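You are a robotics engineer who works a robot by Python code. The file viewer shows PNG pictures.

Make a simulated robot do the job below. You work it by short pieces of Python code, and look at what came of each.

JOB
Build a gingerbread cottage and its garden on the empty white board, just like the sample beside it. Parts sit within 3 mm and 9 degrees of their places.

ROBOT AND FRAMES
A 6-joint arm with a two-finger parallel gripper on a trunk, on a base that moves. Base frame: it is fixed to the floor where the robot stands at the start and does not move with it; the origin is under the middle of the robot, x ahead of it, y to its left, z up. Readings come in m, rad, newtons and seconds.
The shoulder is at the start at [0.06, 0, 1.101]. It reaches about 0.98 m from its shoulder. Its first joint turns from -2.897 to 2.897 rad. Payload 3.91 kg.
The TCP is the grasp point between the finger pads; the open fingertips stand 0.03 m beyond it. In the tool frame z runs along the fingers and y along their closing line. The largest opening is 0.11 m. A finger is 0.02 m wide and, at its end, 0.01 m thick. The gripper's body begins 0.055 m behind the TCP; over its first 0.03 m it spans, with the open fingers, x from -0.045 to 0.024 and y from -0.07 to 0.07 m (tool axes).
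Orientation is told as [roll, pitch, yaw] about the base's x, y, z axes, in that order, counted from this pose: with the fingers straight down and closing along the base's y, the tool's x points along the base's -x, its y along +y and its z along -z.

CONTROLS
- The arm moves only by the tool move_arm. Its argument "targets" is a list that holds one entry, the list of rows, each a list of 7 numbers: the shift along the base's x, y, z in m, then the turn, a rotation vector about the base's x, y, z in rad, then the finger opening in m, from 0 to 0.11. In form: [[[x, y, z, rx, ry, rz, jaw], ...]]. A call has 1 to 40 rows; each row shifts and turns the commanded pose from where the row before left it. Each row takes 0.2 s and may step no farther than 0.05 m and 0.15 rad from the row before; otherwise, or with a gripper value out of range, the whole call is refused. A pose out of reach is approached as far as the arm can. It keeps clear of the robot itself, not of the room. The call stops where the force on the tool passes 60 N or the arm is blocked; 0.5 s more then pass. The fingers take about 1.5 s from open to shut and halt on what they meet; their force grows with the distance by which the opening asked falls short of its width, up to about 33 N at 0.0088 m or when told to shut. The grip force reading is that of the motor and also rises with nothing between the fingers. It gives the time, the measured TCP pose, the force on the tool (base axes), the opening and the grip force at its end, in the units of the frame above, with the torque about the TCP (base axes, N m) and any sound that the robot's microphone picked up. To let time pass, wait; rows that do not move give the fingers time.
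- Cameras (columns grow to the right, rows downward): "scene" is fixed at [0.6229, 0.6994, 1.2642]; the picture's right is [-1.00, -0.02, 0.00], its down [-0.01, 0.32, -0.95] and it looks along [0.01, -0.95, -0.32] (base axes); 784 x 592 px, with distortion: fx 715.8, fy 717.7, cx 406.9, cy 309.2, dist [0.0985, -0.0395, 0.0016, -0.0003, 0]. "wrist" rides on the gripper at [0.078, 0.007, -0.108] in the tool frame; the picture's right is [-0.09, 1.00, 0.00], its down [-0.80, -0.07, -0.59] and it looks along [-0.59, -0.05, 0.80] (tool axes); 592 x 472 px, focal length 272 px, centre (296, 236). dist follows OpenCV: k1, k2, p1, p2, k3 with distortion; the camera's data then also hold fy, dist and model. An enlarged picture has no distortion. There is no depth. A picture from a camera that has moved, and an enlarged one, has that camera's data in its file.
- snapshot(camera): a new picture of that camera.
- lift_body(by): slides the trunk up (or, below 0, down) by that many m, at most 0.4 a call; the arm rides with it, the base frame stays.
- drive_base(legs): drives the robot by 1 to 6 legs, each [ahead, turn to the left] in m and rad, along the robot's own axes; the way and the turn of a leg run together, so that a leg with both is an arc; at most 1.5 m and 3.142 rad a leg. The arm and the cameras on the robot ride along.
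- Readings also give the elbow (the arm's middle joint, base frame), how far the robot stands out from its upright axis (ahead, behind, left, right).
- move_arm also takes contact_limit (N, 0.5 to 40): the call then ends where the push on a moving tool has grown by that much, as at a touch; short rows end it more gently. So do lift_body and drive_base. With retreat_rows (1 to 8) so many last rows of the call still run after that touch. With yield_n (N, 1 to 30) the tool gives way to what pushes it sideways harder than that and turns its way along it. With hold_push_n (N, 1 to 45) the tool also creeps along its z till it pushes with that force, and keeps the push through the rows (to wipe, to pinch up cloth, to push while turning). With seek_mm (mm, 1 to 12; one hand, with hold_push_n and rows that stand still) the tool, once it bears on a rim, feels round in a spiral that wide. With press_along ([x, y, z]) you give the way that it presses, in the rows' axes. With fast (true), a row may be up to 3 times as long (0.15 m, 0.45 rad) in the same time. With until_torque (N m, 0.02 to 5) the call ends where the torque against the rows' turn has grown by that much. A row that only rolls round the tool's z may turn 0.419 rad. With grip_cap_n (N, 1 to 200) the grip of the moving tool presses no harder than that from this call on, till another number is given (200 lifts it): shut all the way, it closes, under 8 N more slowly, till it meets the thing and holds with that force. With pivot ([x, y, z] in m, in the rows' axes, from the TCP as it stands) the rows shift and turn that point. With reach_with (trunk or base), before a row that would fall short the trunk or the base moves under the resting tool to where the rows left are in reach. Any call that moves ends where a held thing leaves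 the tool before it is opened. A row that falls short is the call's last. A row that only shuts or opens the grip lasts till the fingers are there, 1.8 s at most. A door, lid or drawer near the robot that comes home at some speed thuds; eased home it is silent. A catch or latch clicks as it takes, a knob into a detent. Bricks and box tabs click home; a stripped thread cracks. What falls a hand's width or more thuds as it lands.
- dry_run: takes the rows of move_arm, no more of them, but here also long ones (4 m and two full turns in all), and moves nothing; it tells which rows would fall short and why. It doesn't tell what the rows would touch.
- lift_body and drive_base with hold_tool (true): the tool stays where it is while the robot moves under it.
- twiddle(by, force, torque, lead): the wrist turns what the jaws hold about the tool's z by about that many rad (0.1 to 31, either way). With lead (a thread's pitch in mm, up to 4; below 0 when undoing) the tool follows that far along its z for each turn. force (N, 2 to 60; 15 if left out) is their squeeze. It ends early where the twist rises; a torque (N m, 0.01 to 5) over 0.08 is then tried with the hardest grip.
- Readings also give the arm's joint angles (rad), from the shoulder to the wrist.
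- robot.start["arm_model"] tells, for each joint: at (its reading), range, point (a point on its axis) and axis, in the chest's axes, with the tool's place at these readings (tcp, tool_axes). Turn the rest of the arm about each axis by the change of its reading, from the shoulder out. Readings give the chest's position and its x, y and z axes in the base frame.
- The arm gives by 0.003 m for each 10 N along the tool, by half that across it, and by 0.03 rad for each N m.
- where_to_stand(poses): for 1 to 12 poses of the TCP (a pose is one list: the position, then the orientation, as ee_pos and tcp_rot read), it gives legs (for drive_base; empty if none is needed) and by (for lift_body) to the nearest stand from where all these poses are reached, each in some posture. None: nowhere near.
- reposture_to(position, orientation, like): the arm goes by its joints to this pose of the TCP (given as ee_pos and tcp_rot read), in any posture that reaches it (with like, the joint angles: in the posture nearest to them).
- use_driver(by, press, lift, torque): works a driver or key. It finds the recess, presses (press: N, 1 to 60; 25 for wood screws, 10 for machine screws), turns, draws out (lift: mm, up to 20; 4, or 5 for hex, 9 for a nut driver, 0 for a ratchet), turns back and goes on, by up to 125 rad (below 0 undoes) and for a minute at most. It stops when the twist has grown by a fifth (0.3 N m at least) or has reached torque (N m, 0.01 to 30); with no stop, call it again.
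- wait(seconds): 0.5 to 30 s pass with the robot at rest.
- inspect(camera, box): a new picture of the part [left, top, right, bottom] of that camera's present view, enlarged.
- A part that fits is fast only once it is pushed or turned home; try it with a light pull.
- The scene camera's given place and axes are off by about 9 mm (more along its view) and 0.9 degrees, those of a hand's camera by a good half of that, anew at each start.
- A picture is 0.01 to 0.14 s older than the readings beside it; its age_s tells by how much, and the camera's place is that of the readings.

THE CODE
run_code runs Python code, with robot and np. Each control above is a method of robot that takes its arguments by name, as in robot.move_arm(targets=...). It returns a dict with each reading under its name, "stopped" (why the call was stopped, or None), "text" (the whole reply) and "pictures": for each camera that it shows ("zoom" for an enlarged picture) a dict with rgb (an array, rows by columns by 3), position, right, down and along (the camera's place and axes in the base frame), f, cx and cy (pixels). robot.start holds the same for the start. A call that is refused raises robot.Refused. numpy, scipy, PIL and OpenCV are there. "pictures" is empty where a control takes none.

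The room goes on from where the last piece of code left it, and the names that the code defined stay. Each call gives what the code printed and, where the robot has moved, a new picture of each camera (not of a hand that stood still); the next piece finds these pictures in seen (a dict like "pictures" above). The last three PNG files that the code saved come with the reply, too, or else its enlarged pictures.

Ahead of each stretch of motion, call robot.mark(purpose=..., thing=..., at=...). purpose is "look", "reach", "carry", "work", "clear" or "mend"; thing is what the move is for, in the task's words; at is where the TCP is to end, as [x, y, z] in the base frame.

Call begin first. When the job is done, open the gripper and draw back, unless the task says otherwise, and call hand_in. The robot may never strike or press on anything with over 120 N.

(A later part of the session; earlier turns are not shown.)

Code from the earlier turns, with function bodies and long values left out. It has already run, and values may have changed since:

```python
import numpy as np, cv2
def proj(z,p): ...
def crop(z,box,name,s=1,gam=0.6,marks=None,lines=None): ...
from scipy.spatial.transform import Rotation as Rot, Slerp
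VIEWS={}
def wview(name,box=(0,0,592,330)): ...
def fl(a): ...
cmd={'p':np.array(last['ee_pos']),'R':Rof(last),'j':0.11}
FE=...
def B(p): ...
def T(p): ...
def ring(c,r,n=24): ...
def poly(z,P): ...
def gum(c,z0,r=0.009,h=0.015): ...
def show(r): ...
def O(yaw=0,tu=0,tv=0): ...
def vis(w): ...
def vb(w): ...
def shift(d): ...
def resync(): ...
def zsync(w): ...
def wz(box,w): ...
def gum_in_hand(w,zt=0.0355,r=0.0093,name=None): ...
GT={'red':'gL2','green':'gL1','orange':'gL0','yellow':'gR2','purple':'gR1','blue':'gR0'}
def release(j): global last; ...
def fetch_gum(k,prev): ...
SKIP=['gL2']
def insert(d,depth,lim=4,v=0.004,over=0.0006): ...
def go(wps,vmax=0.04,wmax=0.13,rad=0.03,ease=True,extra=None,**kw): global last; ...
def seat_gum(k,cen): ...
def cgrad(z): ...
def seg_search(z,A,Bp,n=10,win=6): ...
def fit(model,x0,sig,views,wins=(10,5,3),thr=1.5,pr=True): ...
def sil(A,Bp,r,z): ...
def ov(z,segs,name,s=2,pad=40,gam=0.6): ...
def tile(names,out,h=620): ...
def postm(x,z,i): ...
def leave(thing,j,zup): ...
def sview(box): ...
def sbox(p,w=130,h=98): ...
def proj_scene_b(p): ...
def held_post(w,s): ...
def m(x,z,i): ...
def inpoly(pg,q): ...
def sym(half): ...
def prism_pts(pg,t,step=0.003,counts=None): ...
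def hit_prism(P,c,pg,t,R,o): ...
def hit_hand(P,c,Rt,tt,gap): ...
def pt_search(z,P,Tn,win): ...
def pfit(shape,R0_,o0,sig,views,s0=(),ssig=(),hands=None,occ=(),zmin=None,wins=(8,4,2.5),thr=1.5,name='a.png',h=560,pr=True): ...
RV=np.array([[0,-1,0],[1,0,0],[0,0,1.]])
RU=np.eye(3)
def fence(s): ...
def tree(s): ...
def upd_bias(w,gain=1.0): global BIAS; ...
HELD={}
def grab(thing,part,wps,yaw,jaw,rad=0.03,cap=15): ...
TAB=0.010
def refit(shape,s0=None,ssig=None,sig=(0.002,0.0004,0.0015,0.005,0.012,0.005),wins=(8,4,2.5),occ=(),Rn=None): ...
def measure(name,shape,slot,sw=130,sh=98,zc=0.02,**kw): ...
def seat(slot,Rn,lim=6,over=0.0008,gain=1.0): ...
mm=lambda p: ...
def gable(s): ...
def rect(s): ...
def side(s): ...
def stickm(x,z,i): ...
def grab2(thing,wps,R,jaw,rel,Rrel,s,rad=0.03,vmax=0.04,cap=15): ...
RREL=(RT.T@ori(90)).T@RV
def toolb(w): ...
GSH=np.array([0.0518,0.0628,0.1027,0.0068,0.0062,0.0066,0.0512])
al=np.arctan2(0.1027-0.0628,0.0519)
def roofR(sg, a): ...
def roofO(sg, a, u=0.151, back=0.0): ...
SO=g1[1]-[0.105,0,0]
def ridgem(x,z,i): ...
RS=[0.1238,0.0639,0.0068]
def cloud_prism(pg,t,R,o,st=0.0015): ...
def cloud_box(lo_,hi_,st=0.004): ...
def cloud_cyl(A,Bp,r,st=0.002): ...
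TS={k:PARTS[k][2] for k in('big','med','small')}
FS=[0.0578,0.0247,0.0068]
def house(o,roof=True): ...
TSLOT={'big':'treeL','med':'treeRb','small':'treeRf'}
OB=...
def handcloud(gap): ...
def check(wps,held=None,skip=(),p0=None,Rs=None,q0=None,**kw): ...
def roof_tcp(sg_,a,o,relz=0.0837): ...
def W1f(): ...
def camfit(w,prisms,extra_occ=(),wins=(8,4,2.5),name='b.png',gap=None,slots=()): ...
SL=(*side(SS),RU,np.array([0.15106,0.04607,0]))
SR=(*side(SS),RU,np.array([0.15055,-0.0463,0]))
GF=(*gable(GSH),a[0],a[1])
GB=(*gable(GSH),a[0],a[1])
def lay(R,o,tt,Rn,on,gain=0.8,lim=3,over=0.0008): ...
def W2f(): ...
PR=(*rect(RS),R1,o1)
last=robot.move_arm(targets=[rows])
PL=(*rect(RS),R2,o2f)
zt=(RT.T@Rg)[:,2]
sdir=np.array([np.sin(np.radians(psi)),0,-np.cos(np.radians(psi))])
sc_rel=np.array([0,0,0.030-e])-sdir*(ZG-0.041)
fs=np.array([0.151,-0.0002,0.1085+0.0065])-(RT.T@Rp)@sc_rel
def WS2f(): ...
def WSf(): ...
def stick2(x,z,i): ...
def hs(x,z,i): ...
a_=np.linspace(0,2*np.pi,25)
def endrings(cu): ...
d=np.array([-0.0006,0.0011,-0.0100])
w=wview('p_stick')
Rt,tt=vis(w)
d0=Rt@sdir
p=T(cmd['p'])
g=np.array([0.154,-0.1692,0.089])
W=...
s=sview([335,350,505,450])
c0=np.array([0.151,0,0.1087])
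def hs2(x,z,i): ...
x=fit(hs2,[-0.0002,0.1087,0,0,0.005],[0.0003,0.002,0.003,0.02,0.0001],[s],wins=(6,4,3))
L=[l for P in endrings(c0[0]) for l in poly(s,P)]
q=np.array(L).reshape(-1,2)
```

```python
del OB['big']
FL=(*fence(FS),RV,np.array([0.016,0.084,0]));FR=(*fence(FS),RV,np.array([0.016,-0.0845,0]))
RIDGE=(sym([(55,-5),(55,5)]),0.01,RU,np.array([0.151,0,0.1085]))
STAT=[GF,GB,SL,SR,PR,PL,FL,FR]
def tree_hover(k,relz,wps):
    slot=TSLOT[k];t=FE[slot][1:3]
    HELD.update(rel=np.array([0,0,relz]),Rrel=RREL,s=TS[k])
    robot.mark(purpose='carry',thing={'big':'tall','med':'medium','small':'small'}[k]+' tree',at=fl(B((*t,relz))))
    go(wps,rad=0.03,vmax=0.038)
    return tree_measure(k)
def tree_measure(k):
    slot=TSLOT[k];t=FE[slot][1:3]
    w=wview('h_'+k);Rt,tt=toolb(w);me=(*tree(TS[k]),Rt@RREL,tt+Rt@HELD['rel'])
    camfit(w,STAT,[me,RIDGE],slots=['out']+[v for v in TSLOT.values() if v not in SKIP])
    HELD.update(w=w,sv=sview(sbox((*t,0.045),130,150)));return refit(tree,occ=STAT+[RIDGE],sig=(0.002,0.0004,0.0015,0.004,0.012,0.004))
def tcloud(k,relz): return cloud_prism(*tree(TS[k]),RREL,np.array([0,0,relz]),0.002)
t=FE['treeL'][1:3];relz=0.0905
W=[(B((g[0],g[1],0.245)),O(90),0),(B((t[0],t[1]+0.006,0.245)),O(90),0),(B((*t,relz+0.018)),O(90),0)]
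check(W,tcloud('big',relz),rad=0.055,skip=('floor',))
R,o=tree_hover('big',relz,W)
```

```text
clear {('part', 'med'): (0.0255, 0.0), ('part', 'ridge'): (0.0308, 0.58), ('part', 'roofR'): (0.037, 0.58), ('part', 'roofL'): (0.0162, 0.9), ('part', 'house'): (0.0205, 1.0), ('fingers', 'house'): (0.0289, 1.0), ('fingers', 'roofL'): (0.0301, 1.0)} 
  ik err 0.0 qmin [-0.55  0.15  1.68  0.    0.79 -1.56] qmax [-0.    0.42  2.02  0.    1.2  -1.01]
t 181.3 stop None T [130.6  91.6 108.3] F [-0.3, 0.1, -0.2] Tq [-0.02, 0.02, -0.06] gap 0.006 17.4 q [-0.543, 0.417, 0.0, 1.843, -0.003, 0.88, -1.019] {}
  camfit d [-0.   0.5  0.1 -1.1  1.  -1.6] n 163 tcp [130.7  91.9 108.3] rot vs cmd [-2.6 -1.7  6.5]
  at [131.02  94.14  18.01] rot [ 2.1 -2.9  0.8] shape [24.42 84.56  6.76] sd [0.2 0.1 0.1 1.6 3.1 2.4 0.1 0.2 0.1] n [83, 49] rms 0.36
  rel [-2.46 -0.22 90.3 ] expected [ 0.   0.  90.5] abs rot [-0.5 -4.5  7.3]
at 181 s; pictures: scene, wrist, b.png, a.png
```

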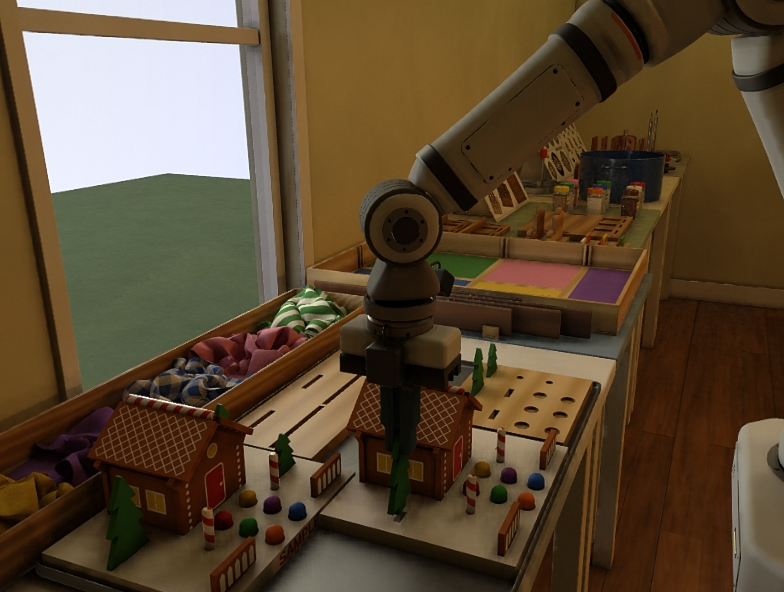

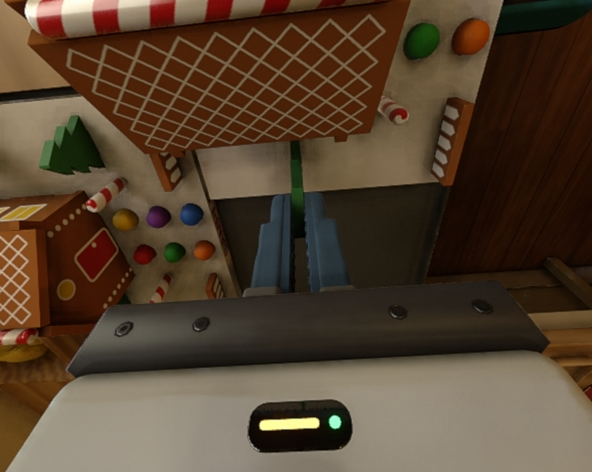

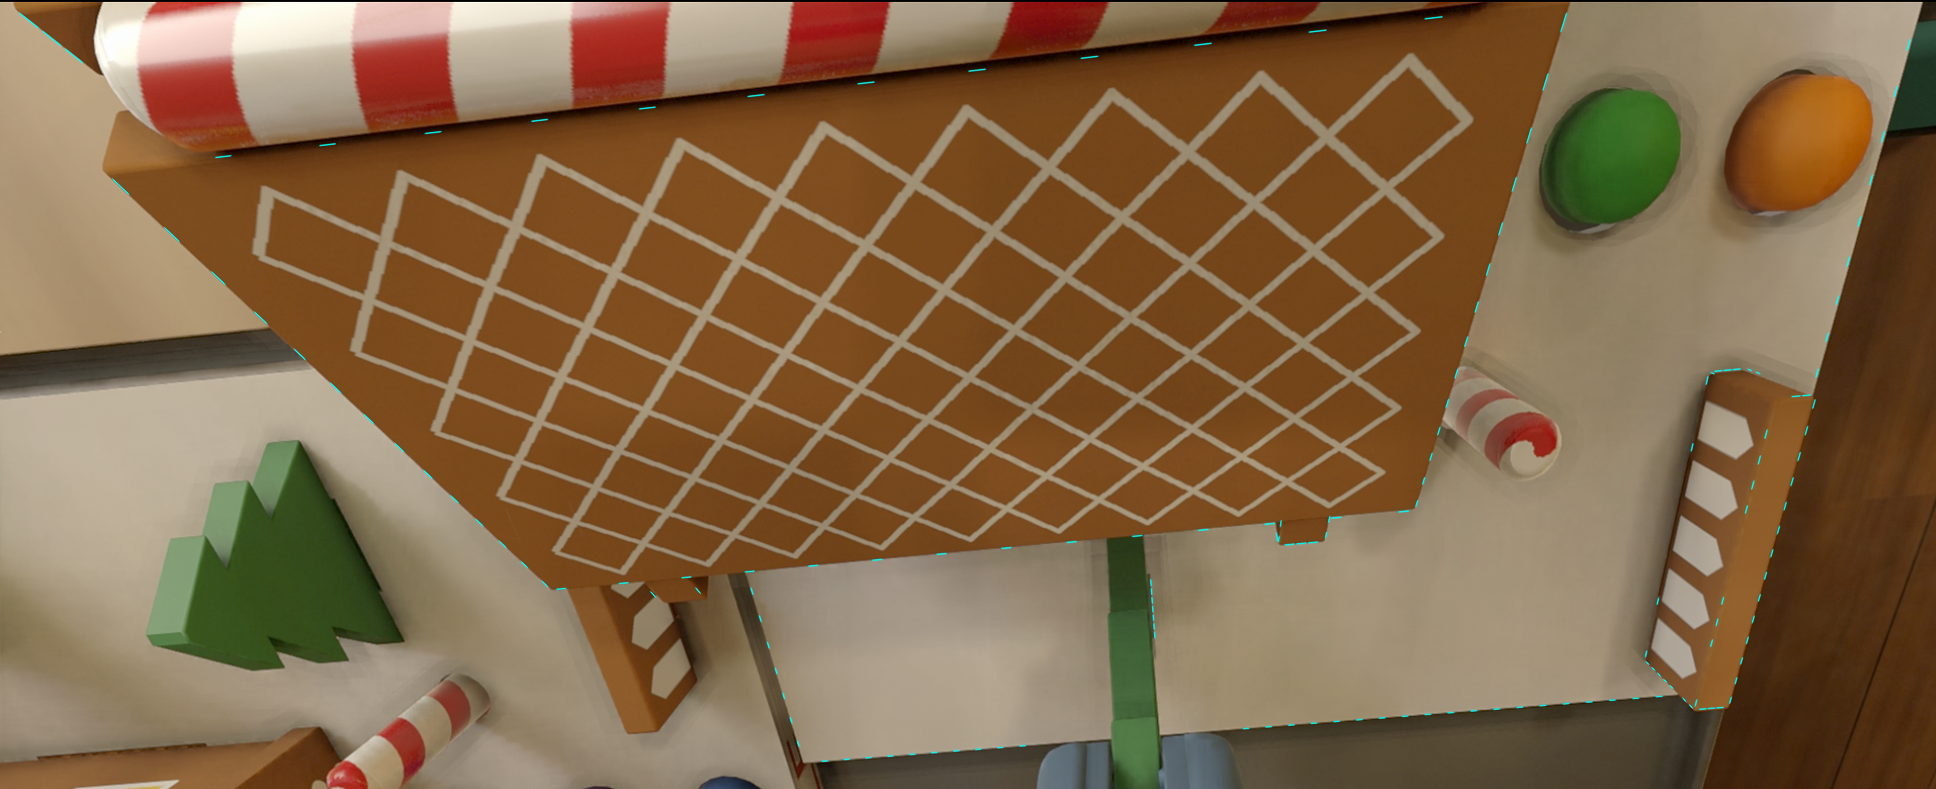

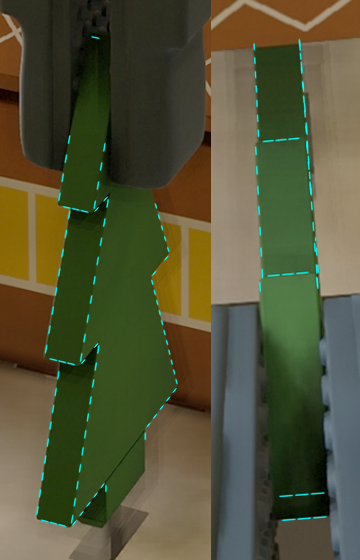

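```python
def seat_tree(k):
    slot=TSLOT[k];R,o=HELD['R'],HELD['o'];tt=vis(HELD['w'])[1];tip=o+R@np.array([0,0,-TAB]);c=FE[slot][1:3]
    d=np.array([c[0]-tip[0],c[1]-tip[1],0]);h=tip[2];print('  corr',mm(d),'h',mm(h));assert np.linalg.norm(d)<0.005 and h>0.002
    go([(shift(d+[0,0,-min(0.003,h/3)]),cmd['R'],0),(shift(d+[0,0,-h-TAB-0.0008]),cmd['R'],0)],vmax=0.005,rad=0.0005,ease=False,contact_limit=6)
    SKIP.append(slot);me=(*tree(TS[k]),RV,np.array([*c,0]))
    w=wview('p_'+k);camfit(w,STAT,[me,RIDGE],slots=['out']+[v for v in TSLOT.values() if v not in SKIP],name=None)
    left=vis(w)[1][2]-(tt[2]-h-TAB);print('  short of the seat by',mm(left));assert abs(left)<0.0015
    cmd['p']=B(vis(w)[1]+[0,0,0 if last['stopped'] else -0.0003]);upd_bias(w,0.7)
    STAT.append(me);OB['t'+k]=cloud_prism(*me)
seat_tree('big')
p=T(cmd['p']);g=np.array([0.154,-0.2392,0.072]);relz=0.0738
W=[(B((p[0],p[1],0.18)),O(90),0.022),(B((0.14,-0.03,0.185)),O(90),0.022),(B((g[0],g[1],0.15)),O(90),0.022),(B(g),O(90),0.022)]
cmd['j']=0.022;check(W,rad=0.05,skip=('floor',))
leave('tall tree',0.022,0.14)
robot.mark(purpose='reach',thing='medium tree',at=fl(B(g)))
go(W,rad=0.03,extra=[0.0],grip_cap_n=15)
assert 0.003<last['finger_gap']<0.008 and not last['stopped']
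del OB['med'];t=FE['treeRb'][1:3]
W=[(B((g[0],g[1],0.125)),O(90),0),(B((t[0],t[1]-0.003,0.125)),O(90),0),(B((*t,relz+0.018)),O(90),0)]
check(W,tcloud('med',relz),rad=0.03,skip=('floor',))
check([(B((*t,relz)),O(90),0.022)],tcloud('med',relz),p0=B((*t,relz+0.018)),skip=('floor',))
```

```text
corr [-0.1 -0.1  0. ] h 8.0
t 182.5 stop None T [131.1  92.7  89. ] F [-0.6, 0.1, 2.8] Tq [0.05, 0.04, -0.01] gap 0.006 16.6 q [-0.543, 0.445, 0.0, 1.855, -0.002, 0.84, -1.021] {}
  camfit d [ 0.9  0.2 -1.1 -0.3  1.  -1.9] n 142 tcp [131.2  92.2  90.3] rot vs cmd [-2.2 -0.3  6.7]
  short of the seat by -0.0
  clear {('fingers', 'house'): (0.0223, 0.0), ('fingers', 'roofL'): (0.0264, 0.0), ('fingers', 'tbig'): (0.0075, 0.0), ('fingers', 'ridge'): (0.0396, 0.36), ('fingers', 'med'): (0.0077, 0.98)} 
  ik err 0.0 qmin [-0.54  0.21  1.79  0.    0.73 -1.72] qmax [ 0.15  0.43  2.03  0.01  1.04 -1.02]
t 187.8 stop None T [ 153.4 -239.    70.9] F [0.2, 0.5, 0.4] Tq [-0.02, -0.02, 0.01] gap 0.0062 27.6 q [0.152, 0.375, 0.0, 2.037, 0.003, 0.721, -1.712] {}
  clear {('part', 'small'): (0.0289, 0.0), ('part', 'roofR'): (0.0242, 0.9), ('part', 'house'): (0.0239, 1.0), ('fingers', 'house'): (0.0285, 1.0), ('fingers', 'roofR'): (0.0297, 1.0)} 
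  ik err 0.0 qmin [-0.16  0.29  1.95  0.    0.76 -1.71] qmax [ 0.15  0.37  2.02  0.01  0.87 -1.41]
  clear {('fingers', 'house'): (0.0253, 1.0), ('fingers', 'roofR'): (0.0296, 1.0), ('part', 'house'): (0.0239, 0.0), ('part', 'roofR'): (0.0306, 0.0)} 
  ik err 0.0 qmin [-0.16  0.39  1.98  0.    0.75 -1.41] qmax [-0.16  0.4   1.99  0.    0.77 -1.41]
at 188 s; pictures: scene, wrist, 955_zoom.png, 956_zoom.png, 957_zoom.png
```

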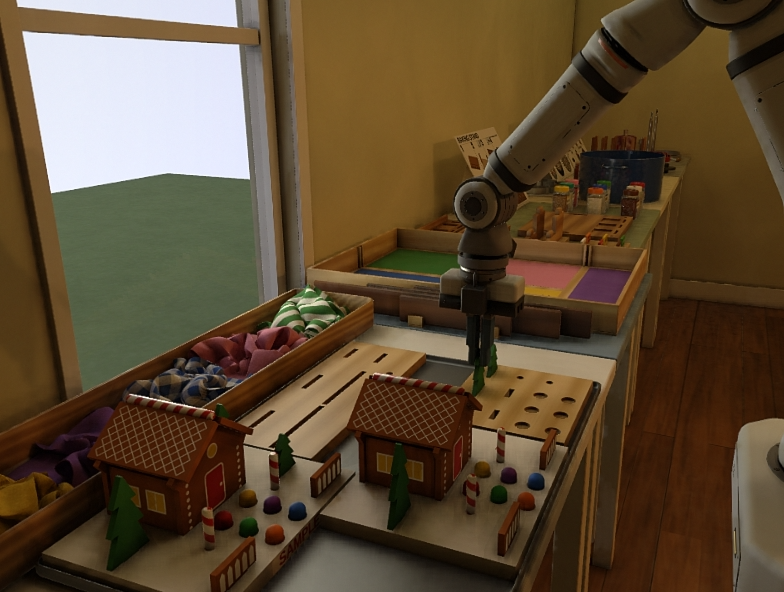

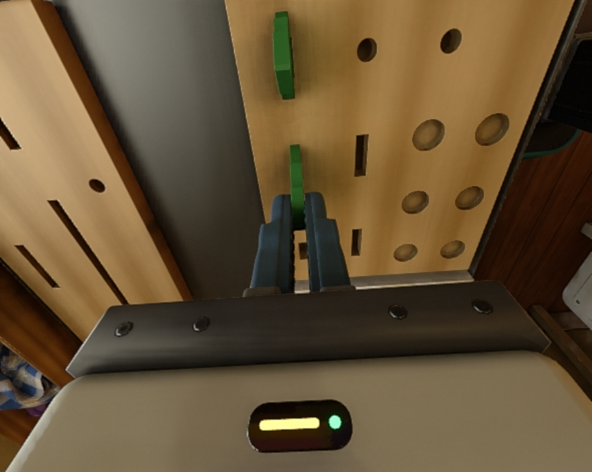

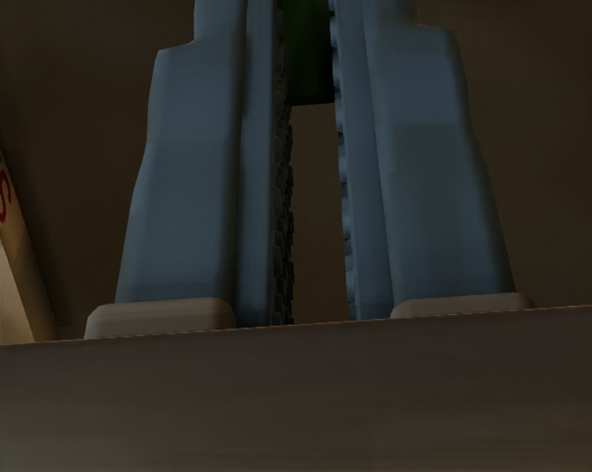

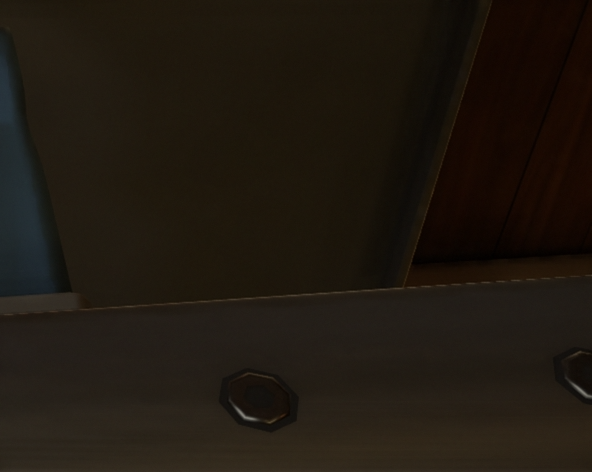

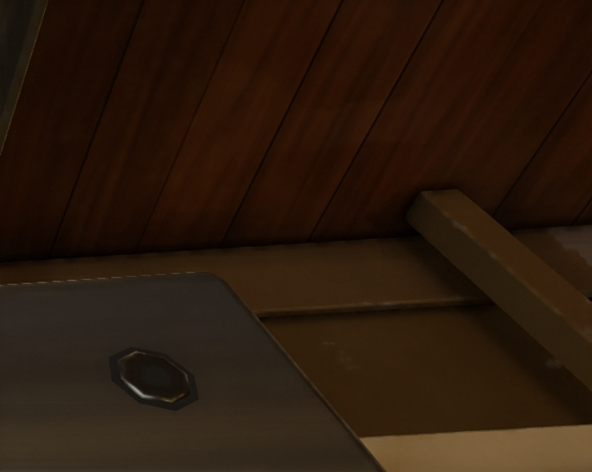

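```python
R,o=tree_hover('med',0.0733,W)
```

```text
t 189.7 stop None T [165.6 -96.7  90.3] F [-0.5, 0.0, -0.5] Tq [0.0, 0.0, 0.02] gap 0.0062 27.7 q [-0.155, 0.374, 0.0, 1.97, 0.0, 0.792, -1.403] {}
  camfit d [-0.6  0.9 -0.1  0.3  0.5 -0.4] n 234 tcp [165.8 -95.5  90.9] rot vs cmd [ 0.4 -4.1 -1.6]
  at [166.2  -96.19  17.43] rot [ 4.1 -1.5  0.9] shape [22.45 65.56  6.7 ] sd [0.4 0.1 1.  2.7 7.2 3.5 0.2 0.2 0.1] n [0, 51] rms 0.5
  rel [ 0.74 -0.1  73.52] expected [ 0.   0.  73.3] abs rot [ 4.5 -5.6 -0.7]
at 190 s; pictures: scene, wrist, b.png, a.png
```

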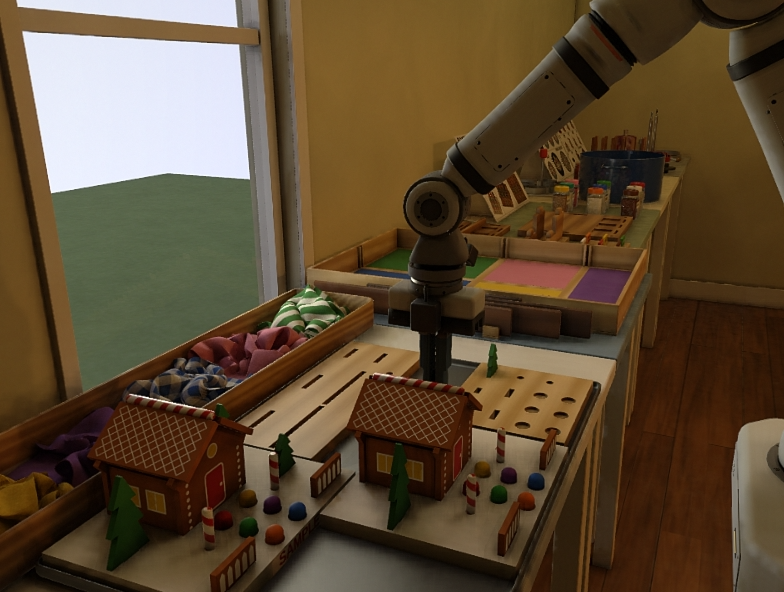

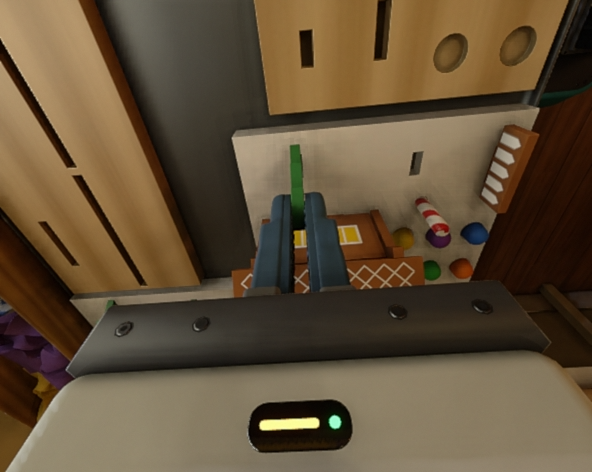

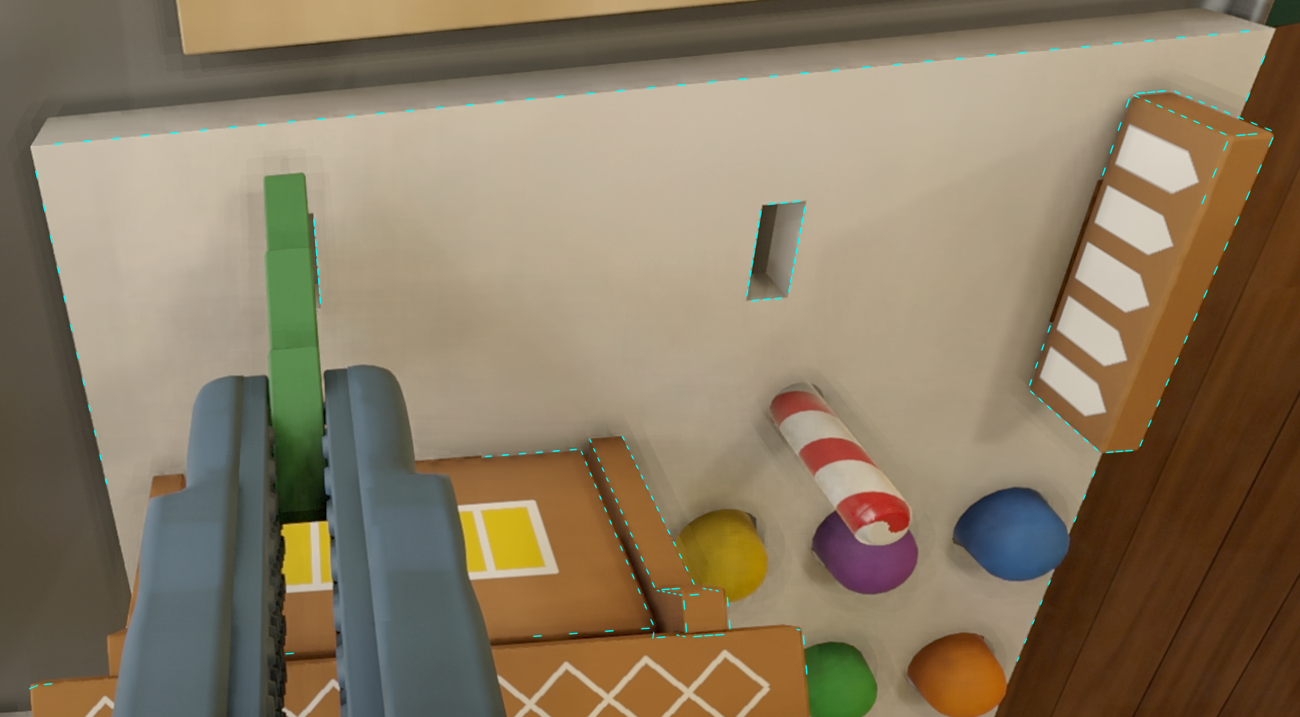

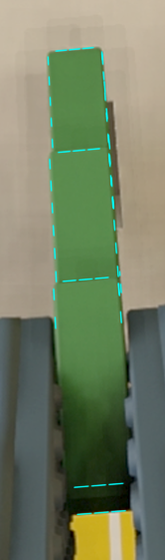

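```python
seat_tree('med')
p=T(cmd['p']);g=np.array([0.154,-0.3093,0.055]);relz=0.0565
W=[(B((p[0],p[1],0.135)),O(90),0.022),(B((g[0],g[1],0.125)),O(90),0.022),(B(g),O(90),0.022)]
cmd['j']=0.022;check(W,rad=0.04,skip=('floor',))
leave('medium tree',0.022,0.12)
robot.mark(purpose='reach',thing='small tree',at=fl(B(g)))
go(W,rad=0.025,extra=[0.0],grip_cap_n=15)
assert 0.003<last['finger_gap']<0.008 and not last['stopped']
del OB['small'];t=FE['treeRf'][1:3]
W=[(B((g[0],g[1],0.115)),O(90),0),(B((t[0],t[1]-0.004,0.118)),O(90),0),(B((*t,relz+0.018)),O(90),0)]
check(W,tcloud('small',relz),rad=0.03,skip=('floor',))
check([(B((*t,relz)),O(90),0.022)],tcloud('small',relz),p0=B((*t,relz+0.018)),skip=('floor',))
R,o=tree_hover('small',relz,W)
```

```text
corr [-0.3  0.1  0. ] h 7.4
t 190.8 stop None T [165.6 -96.6  72.1] F [1.1, 0.6, 2.0] Tq [-0.01, -0.09, 0.0] gap 0.0062 27.3 q [-0.155, 0.401, 0.0, 1.988, 0.002, 0.747, -1.405] {}
  camfit d [-0.5  0.3 -0.4 -0.4  0.1 -0. ] n 194 tcp [165.9 -95.6  73. ] rot vs cmd [ 1.  -4.5 -0.9]
  short of the seat by -0.5
  clear {('fingers', 'house'): (0.0255, 0.03), ('fingers', 'roofR'): (0.0292, 0.03), ('fingers', 'tmed'): (0.0076, 0.0), ('fingers', 'small'): (0.0077, 0.94)} 
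  ik err 0.0 qmin [-0.16  0.29  1.94  0.    0.71 -1.86] qmax [ 0.3   0.44  1.99  0.    0.9  -1.4 ]
t 195.3 stop None T [ 153.3 -309.5   54. ] F [0.3, 0.1, 0.2] Tq [0.0, 0.02, 0.0] gap 0.0063 29.4 q [0.3, 0.438, 0.0, 1.99, -0.002, 0.716, -1.857] {}
  clear {('part', 'house'): (0.0098, 1.0), ('part', 'roofR'): (0.0229, 0.9), ('fingers', 'house'): (0.019, 1.0), ('fingers', 'roofR'): (0.0235, 1.0)} 
  ik err 0.0 qmin [-0.21  0.16  1.96  0.    0.66 -1.86] qmax [ 0.3   0.42  2.25  0.01  0.85 -1.35]
  clear {('fingers', 'house'): (0.019, 0.0), ('fingers', 'roofR'): (0.0235, 1.0), ('body', 'roofR'): (0.0267, 1.0), ('part', 'house'): (0.0098, 1.0), ('part', 'roofR'): (0.0346, 0.0), ('body', 'house'): (0.034, 1.0), ('body', 'ridge'): (0.0393, 1.0)} 
  ik err 0.0 qmin [-0.21  0.25  2.26  0.01  0.61 -1.35] qmax [-0.21  0.27  2.26  0.01  0.63 -1.35]
t 197.7 stop None T [ 75.5 -89.1  72.7] F [0.2, 0.4, -0.4] Tq [0.01, -0.03, 0.05] gap 0.0063 28.9 q [-0.211, 0.236, 0.0, 2.25, -0.002, 0.66, -1.347] {}
  camfit d [-0.   0.2 -0.8  1.4  0.9  0.1] n 279 tcp [ 75.4 -89.5  73.9] rot vs cmd [-3.6  1.1  0.2]
  at [ 75.11 -89.61  17.57] rot [ 5.1 -0.9  0.7] shape [20.68 47.76  6.71] sd [0.2 0.1 0.1 3.3 5.5 3.  0.2 0.2 0.1] n [38, 34] rms 0.42
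  rel [-0.12  0.2  56.37] expected [ 0.   0.  56.5] abs rot [1.5 0.2 0.9]
at 198 s; pictures: scene, wrist, b.png, a.png
```

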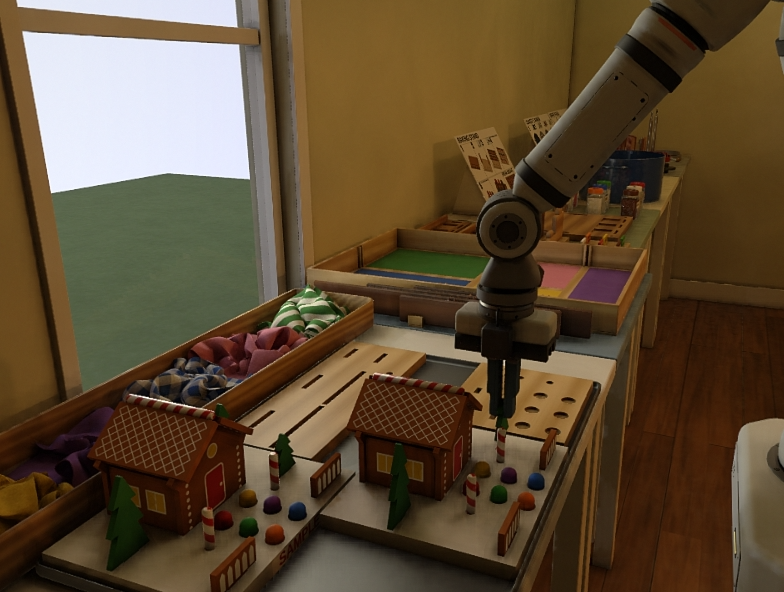

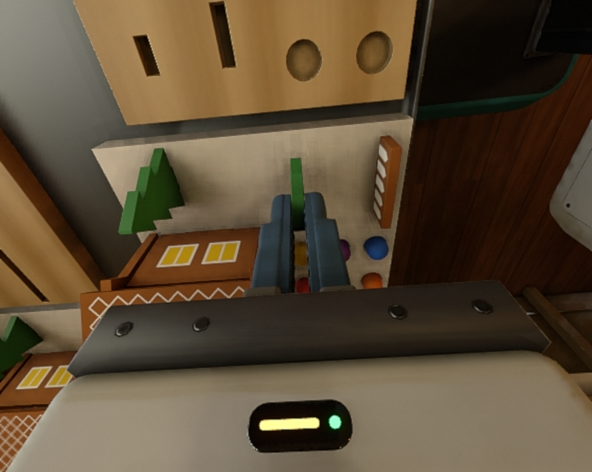

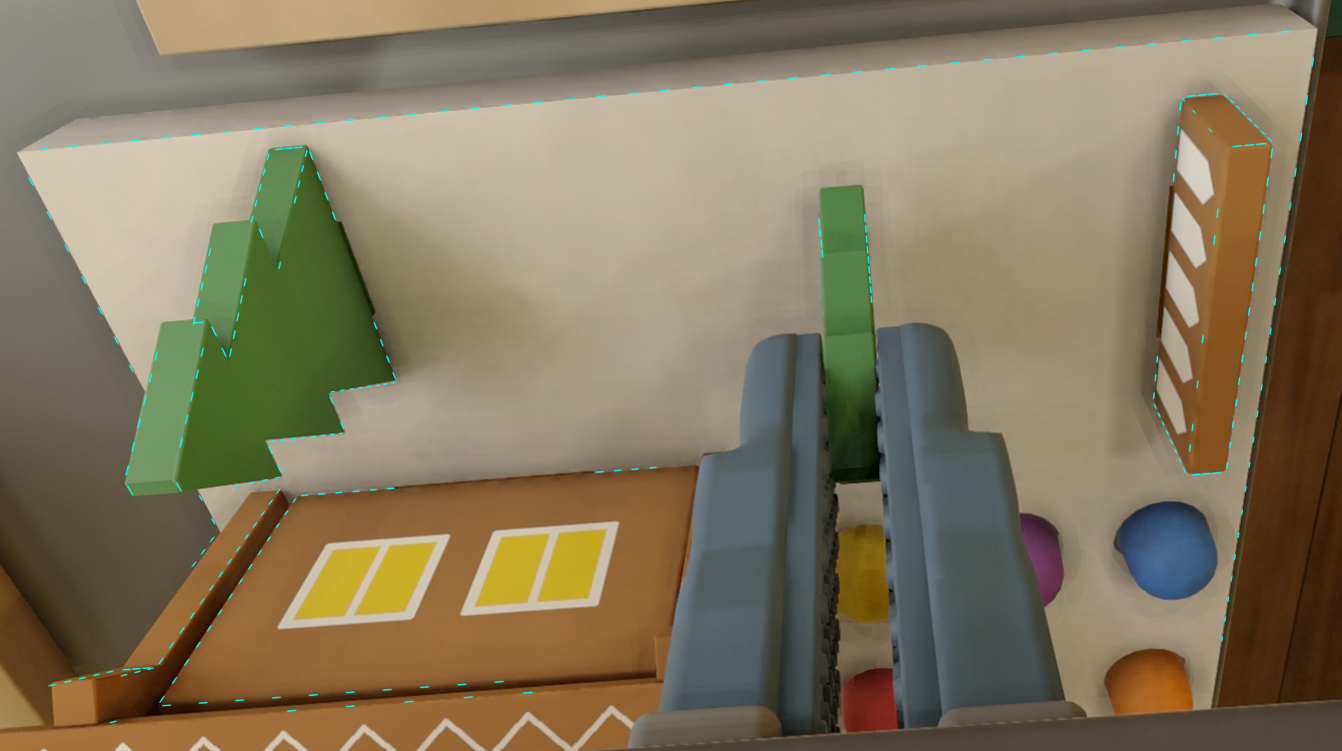

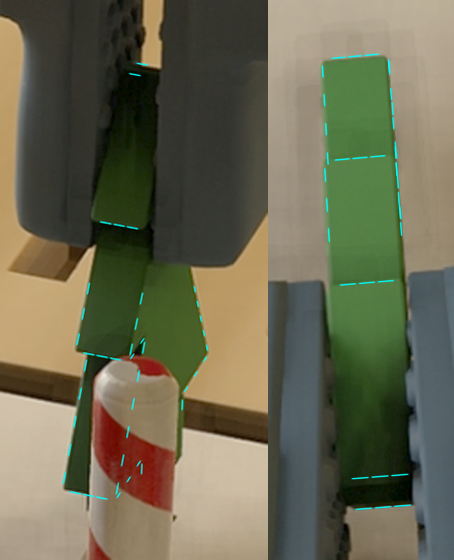

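```python
seat_tree('small')
p=T(cmd['p']);end=(0.07,-0.15,0.25)
W=[(B((p[0],p[1],0.15)),O(90),0.022),(B(end),O(90),0.11)]
cmd['j']=0.022;check(W,rad=0.03,skip=('floor',))
robot.mark(purpose='clear',thing='small tree',at=fl(B(end)));release(0.022)
go(W,rad=0.03)
print(last['finger_gap'])
w=wview('final');camfit(w,STAT,[RIDGE],slots=['out'],name='b.png')
S1=sview([30,340,620,592]);crop(S1,[1650,130,3100,1350],'a.png',s=0.85,gam=0.7);
```

```text
corr [ 0.9 -0.4  0. ] h 7.6
t 199.3 stop stopped in row 4: the force on the tool changed by as much as was asked; the commanded pose now lies on the row's line, as far along as the tool got T [ 76.3 -90.6  57.2] F [-0.2, 1.0, 0.5] Tq [-0.02, 0.05, 0.03] gap 0.0063 29.1 q [-0.208, 0.272, 0.0, 2.26, 0.0, 0.611, -1.353] {}
{'stopped in row 4': "the force on the tool changed by as much as was asked; the commanded pose now lies on the row's line, as far along as the tool got"}
  camfit d [0.3 0.7 0.8 0.8 0.9 0.5] n 223 tcp [ 76.4 -90.2  56.7] rot vs cmd [-1.3  1.7  0.8]
  short of the seat by 0.3
  clear {('fingers', 'house'): (0.0192, 0.0), ('fingers', 'roofR'): (0.0236, 0.15), ('fingers', 'tsmall'): (0.0074, 0.0), ('body', 'roofR'): (0.0349, 0.0)} 
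  ik err 0.0 qmin [-0.21 -0.05  2.04  0.    0.64 -1.51] qmax [-0.05  0.25  2.26  0.01  1.15 -1.35]
t 202.0 stop None T [  69.7 -151.   250.3] F [0.4, -0.1, -0.6] Tq [-0.03, -0.03, 0.01] gap 0.1098 0.0 q [-0.049, -0.051, 0.0, 2.039, 0.005, 1.154, -1.513] {}
0.1098
  camfit d [-0.1  0.  -0.5  0.4  0.7 -1.5] n 700 tcp [  70.  -150.3  250.3] rot vs cmd [3.8 0.  1.4]
at 202 s; pictures: scene, wrist, b.png, a.png
```

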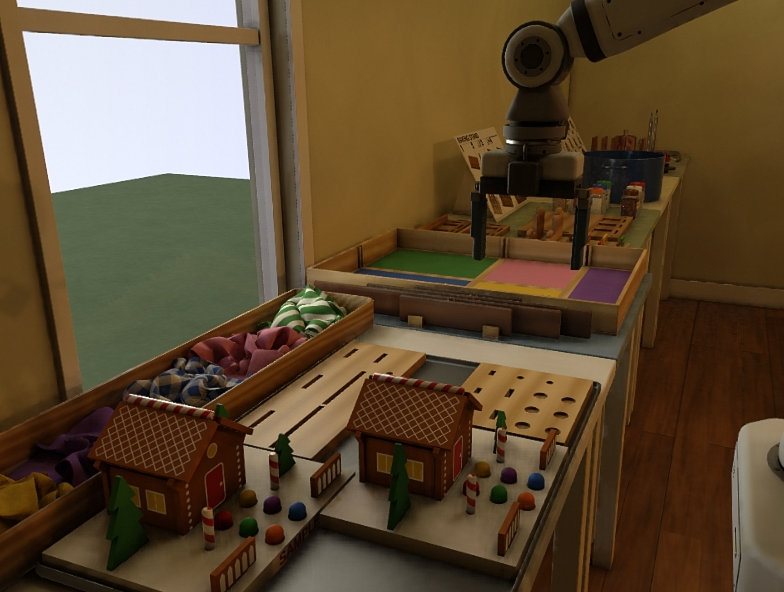

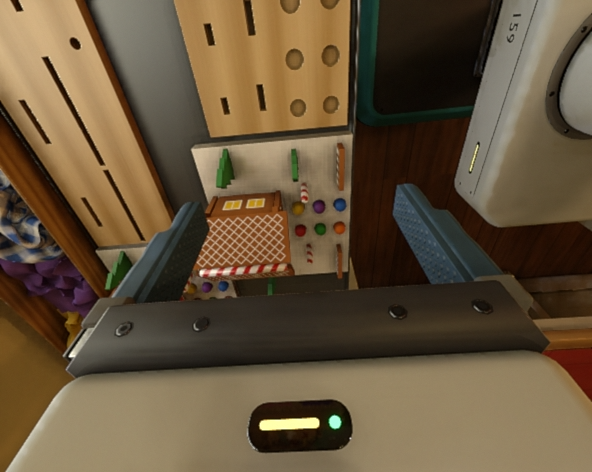

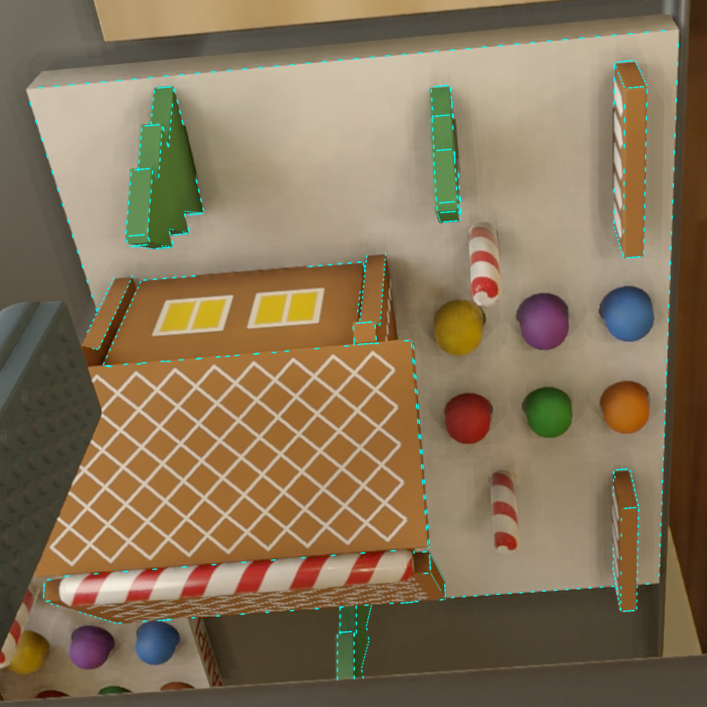

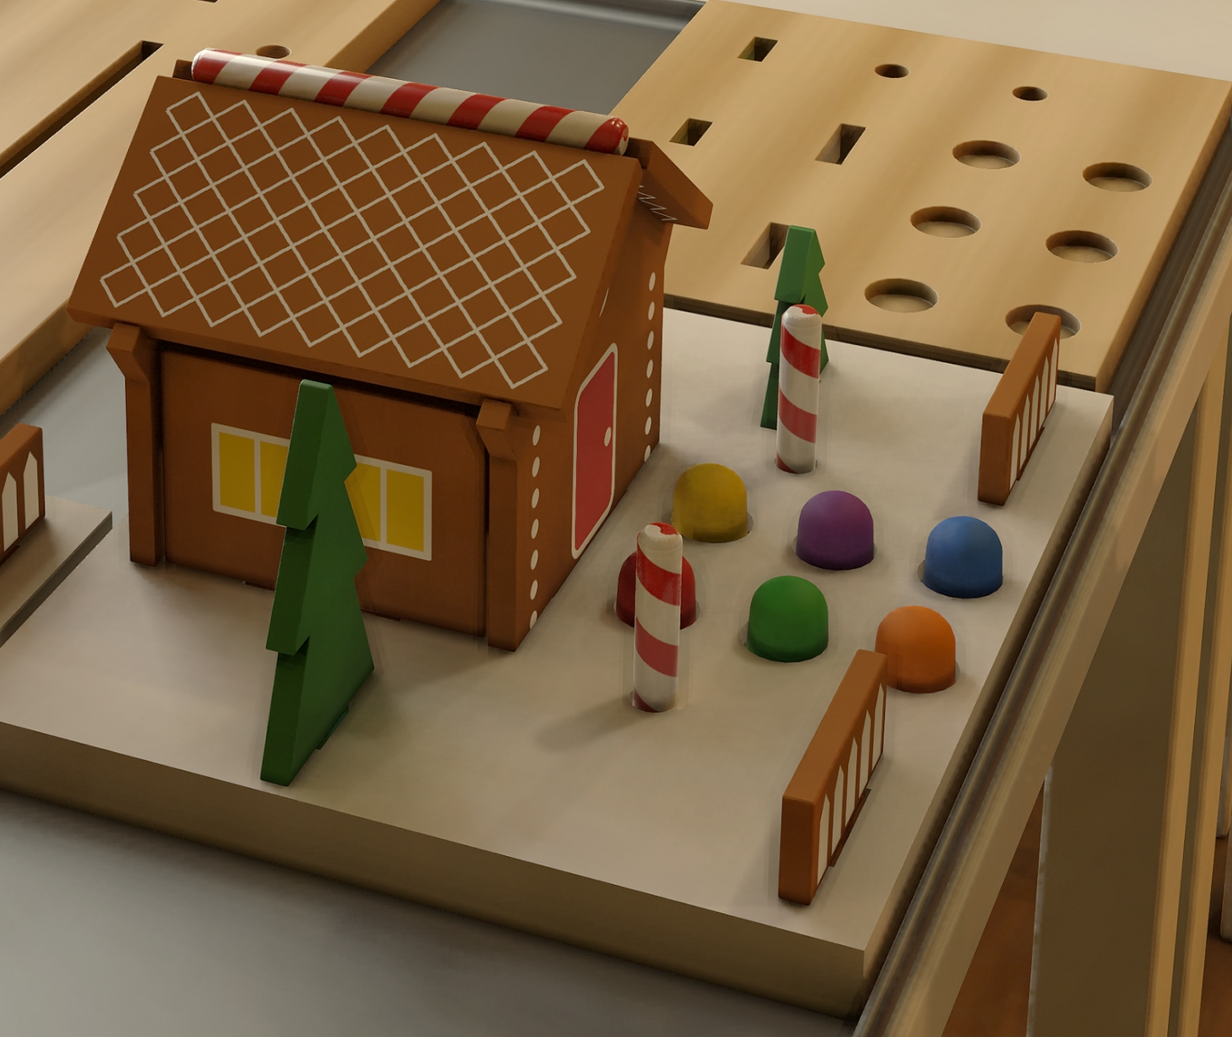

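```python
wf_=vb(VIEWS['final']);hf=(*vis(VIEWS['final']),0.11)
items={'door gable':(gable,GSH,RV,(0.105,0,0),0),'window gable':(gable,GSH,RV,(0.197,0,0),1),'wall L':(side,[0.082,0.0578,0.0068],RU,(0.151,0.046,0),2),'wall R':(side,[0.082,0.0578,0.0068],RU,(0.151,-0.046,0),3),
'roof R':(rect,RS,roofR(-1,al),roofO(-1,al),4),'roof L':(rect,RS,roofR(1,al),roofO(1,al),5),'fence L':(fence,FS,RV,(0.016,0.084,0),6),'fence R':(fence,FS,RV,(0.016,-0.084,0),7),
'tall':(tree,TS['big'],RV,(0.131,0.094,0),8),'medium':(tree,TS['med'],RV,(0.166,-0.096,0),9),'small':(tree,TS['small'],RV,(0.076,-0.09,0),10)}
for k,(sh,s0,Rn,on,i) in items.items():
    R,o,_=pfit(sh,Rn,on,[0.002,0.002,0.002,0.03,0.03,0.03],[S1,wf_],s0,[0.0001]*len(s0),hands=[None,hf],occ=[a for j,a in enumerate(STAT) if j!=i]+[RIDGE],zmin=-0.0005,wins=(6,4,2.5),name=None,pr=False)
    print(k,'off mm',mm(o-np.array(on)),'deg',np.degrees(Rot.from_matrix(R@Rn.T).magnitude()).round(2))
L={0:[],1:[]}
for i,z in enumerate([S1,wf_]):
    for k,v in GT.items():
        for P in gum(FE[v][1:3],0,h=0.0158)[1::2]: L[i]+=poly(z,P)
    for v in('pL','pR'): L[i]+=poly(z,ring((*FE[v][1:3],0.041),0.005))+poly(z,ring((*FE[v][1:3],0.043),0.003))
    a_=np.linspace(0,2*np.pi,25)
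    for u in(0.098,0.204): L[i]+=poly(z,np.c_[np.full(25,u),0.005*np.cos(a_),0.1096+0.005*np.sin(a_)])
    q=np.array(L[i]).reshape(-1,2);crop(z,[*(q.min(0)-40),*(q.max(0)+60)],f't{i}.png',s=1.5,gam=0.7,lines=L[i])
tile(['t0.png','t1.png'],'a.png',640)
ws=vb(VIEWS['a_stick']);Ls=[]
for k,v in TSLOT.items():
    pg,t_=tree(TS[k]);pg=pg[pg[:,1]>=0];P=np.c_[pg[:,0],np.full(len(pg),t_/2),pg[:,1]]@RV.T+SO+[*FE[v][1:3],0];Ls+=poly(S1,np.r_[P,P[:1]])
crop(S1,[200,250,1800,1350],'b.png',s=0.7,gam=0.7,lines=Ls);
```

```text
door gable off mm [-0.4 -0.4 -0.4] deg 0.58
window gable off mm [ 0.1  0.6 -1.2] deg 0.41
wall L off mm [-0.6  0.7 -0.1] deg 1.01
wall R off mm [-1.1 -1.   2.1] deg 1.16
roof R off mm [ 0.9 -0.3  0.1] deg 0.89
roof L off mm [ 0.5 -0.1 -0.6] deg 0.41
fence L off mm [0.5 0.4 0.1] deg 0.29
fence R off mm [-0.  -0.3  0.2] deg 0.3
tall off mm [0.4 0.7 0.2] deg 0.52
medium off mm [-0.  -0.4  0.5] deg 0.38
small off mm [0.3 0.2 0.2] deg 0.25
at 202 s; pictures: a.png, b.png
```

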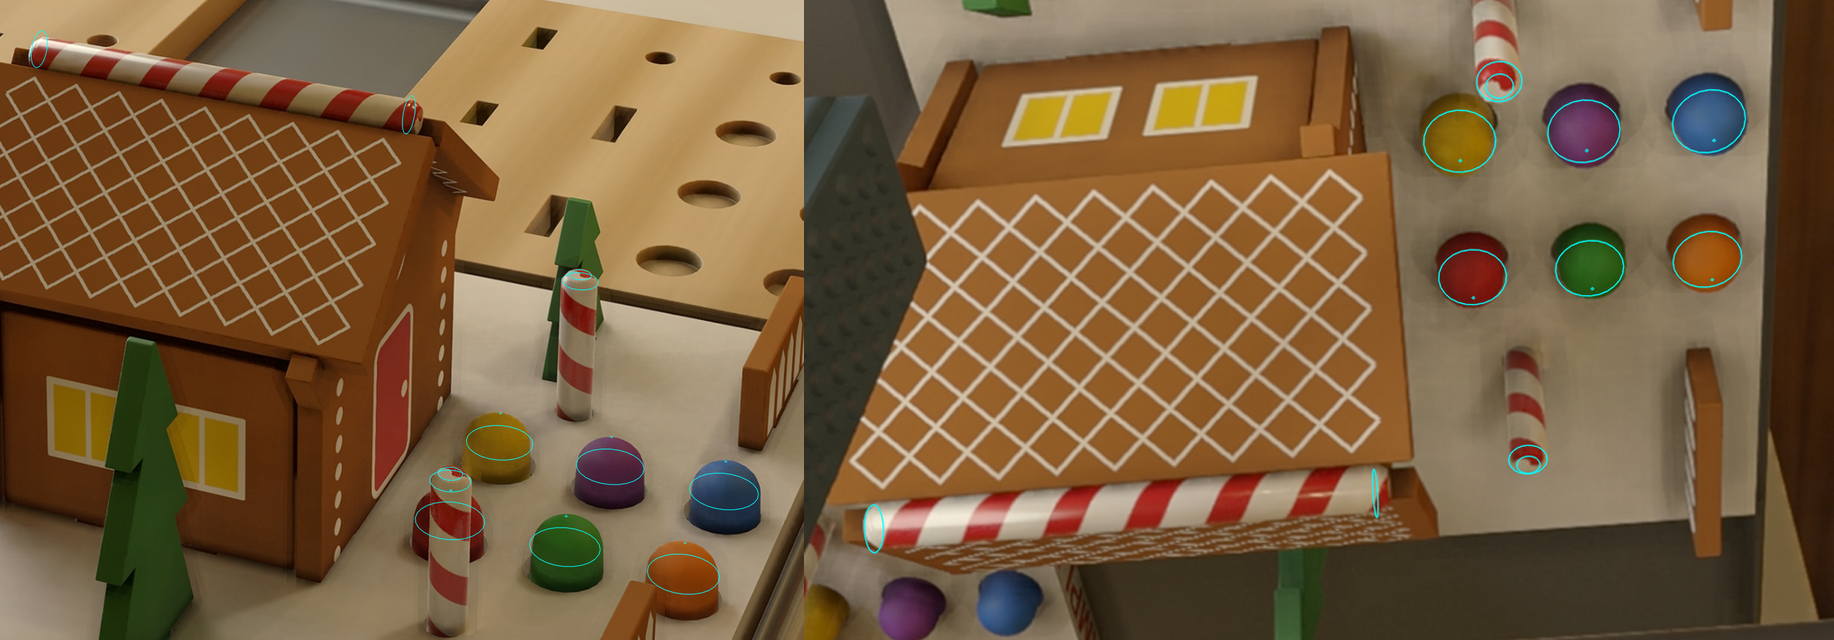

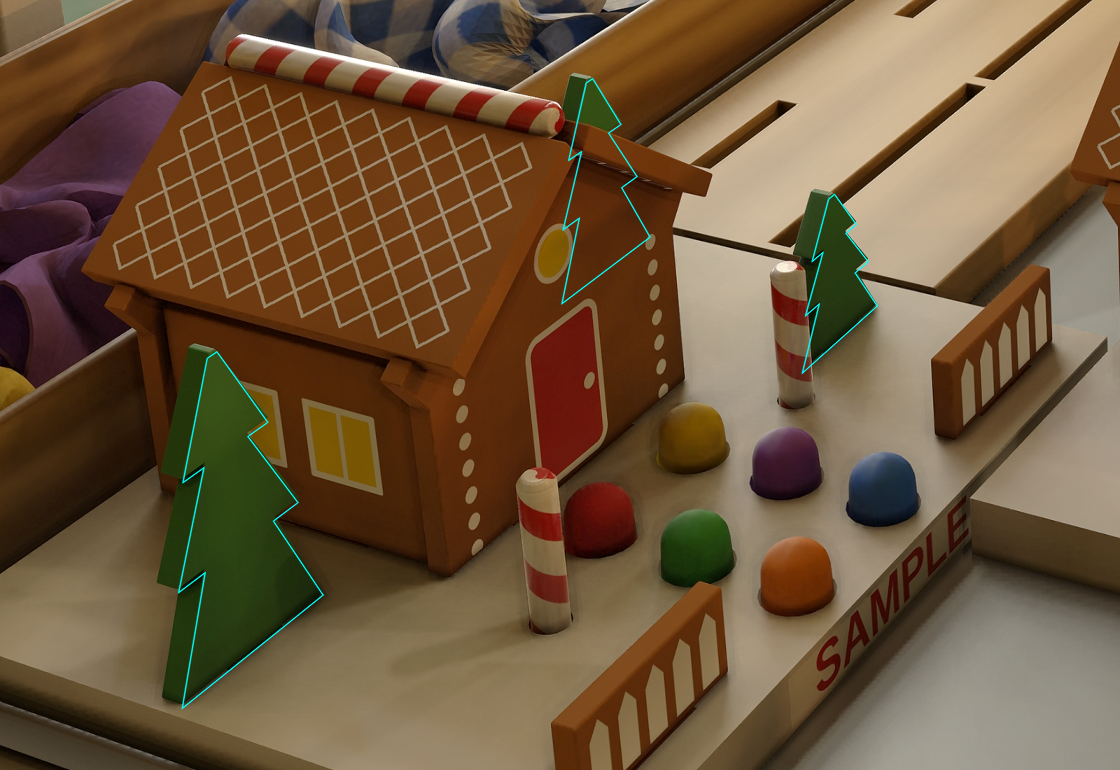

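```python
vs=[vb(VIEWS['a_stick']),vb(VIEWS['p_small']),wf_];hs_=[(*vis(VIEWS['a_stick']),0.028),(*vis(VIEWS['p_small']),0.0065),hf]
R,o,_=pfit(side,RU,(0.151,-0.046,0),[0.002,0.002,0.002,0.03,0.03,0.03],vs,[0.082,0.0578,0.0068],[0.0001]*3,hands=hs_,occ=[a for j,a in enumerate(STAT) if j!=3],zmin=-0.0005,wins=(4,2.5),h=330)
```

```text
at [150.46 -46.21   0.2 ] rot [4.7 3.4 1. ] shape [82.05 57.8   6.77] sd [0.1 0.1 0.1 3.4 2.6 2.9 0.1 0.1 0.1] n [70, 22, 45] rms 0.34
at 202 s; pictures: a.png
```

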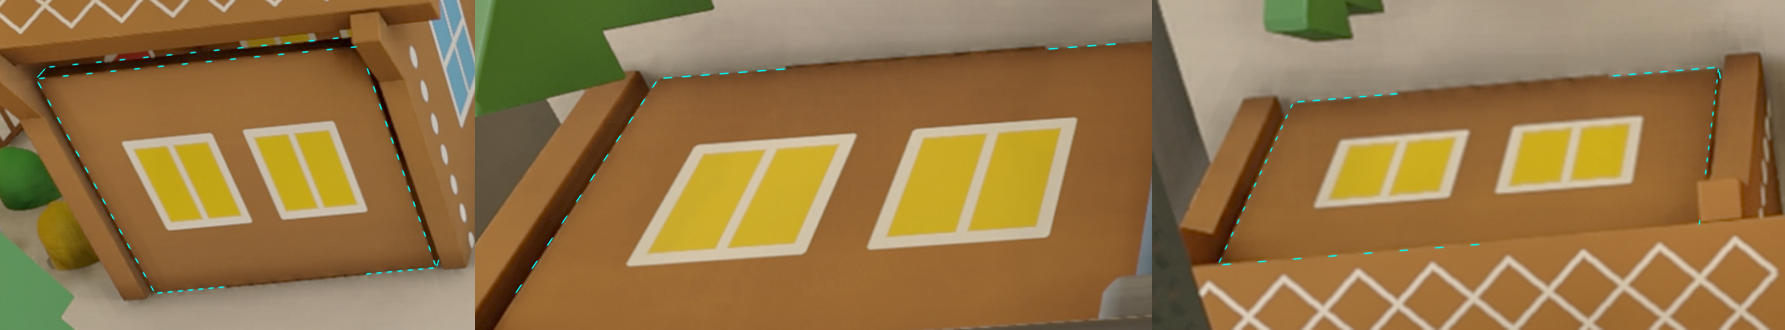

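Request:
hand_in()

```text
Handed in.
```

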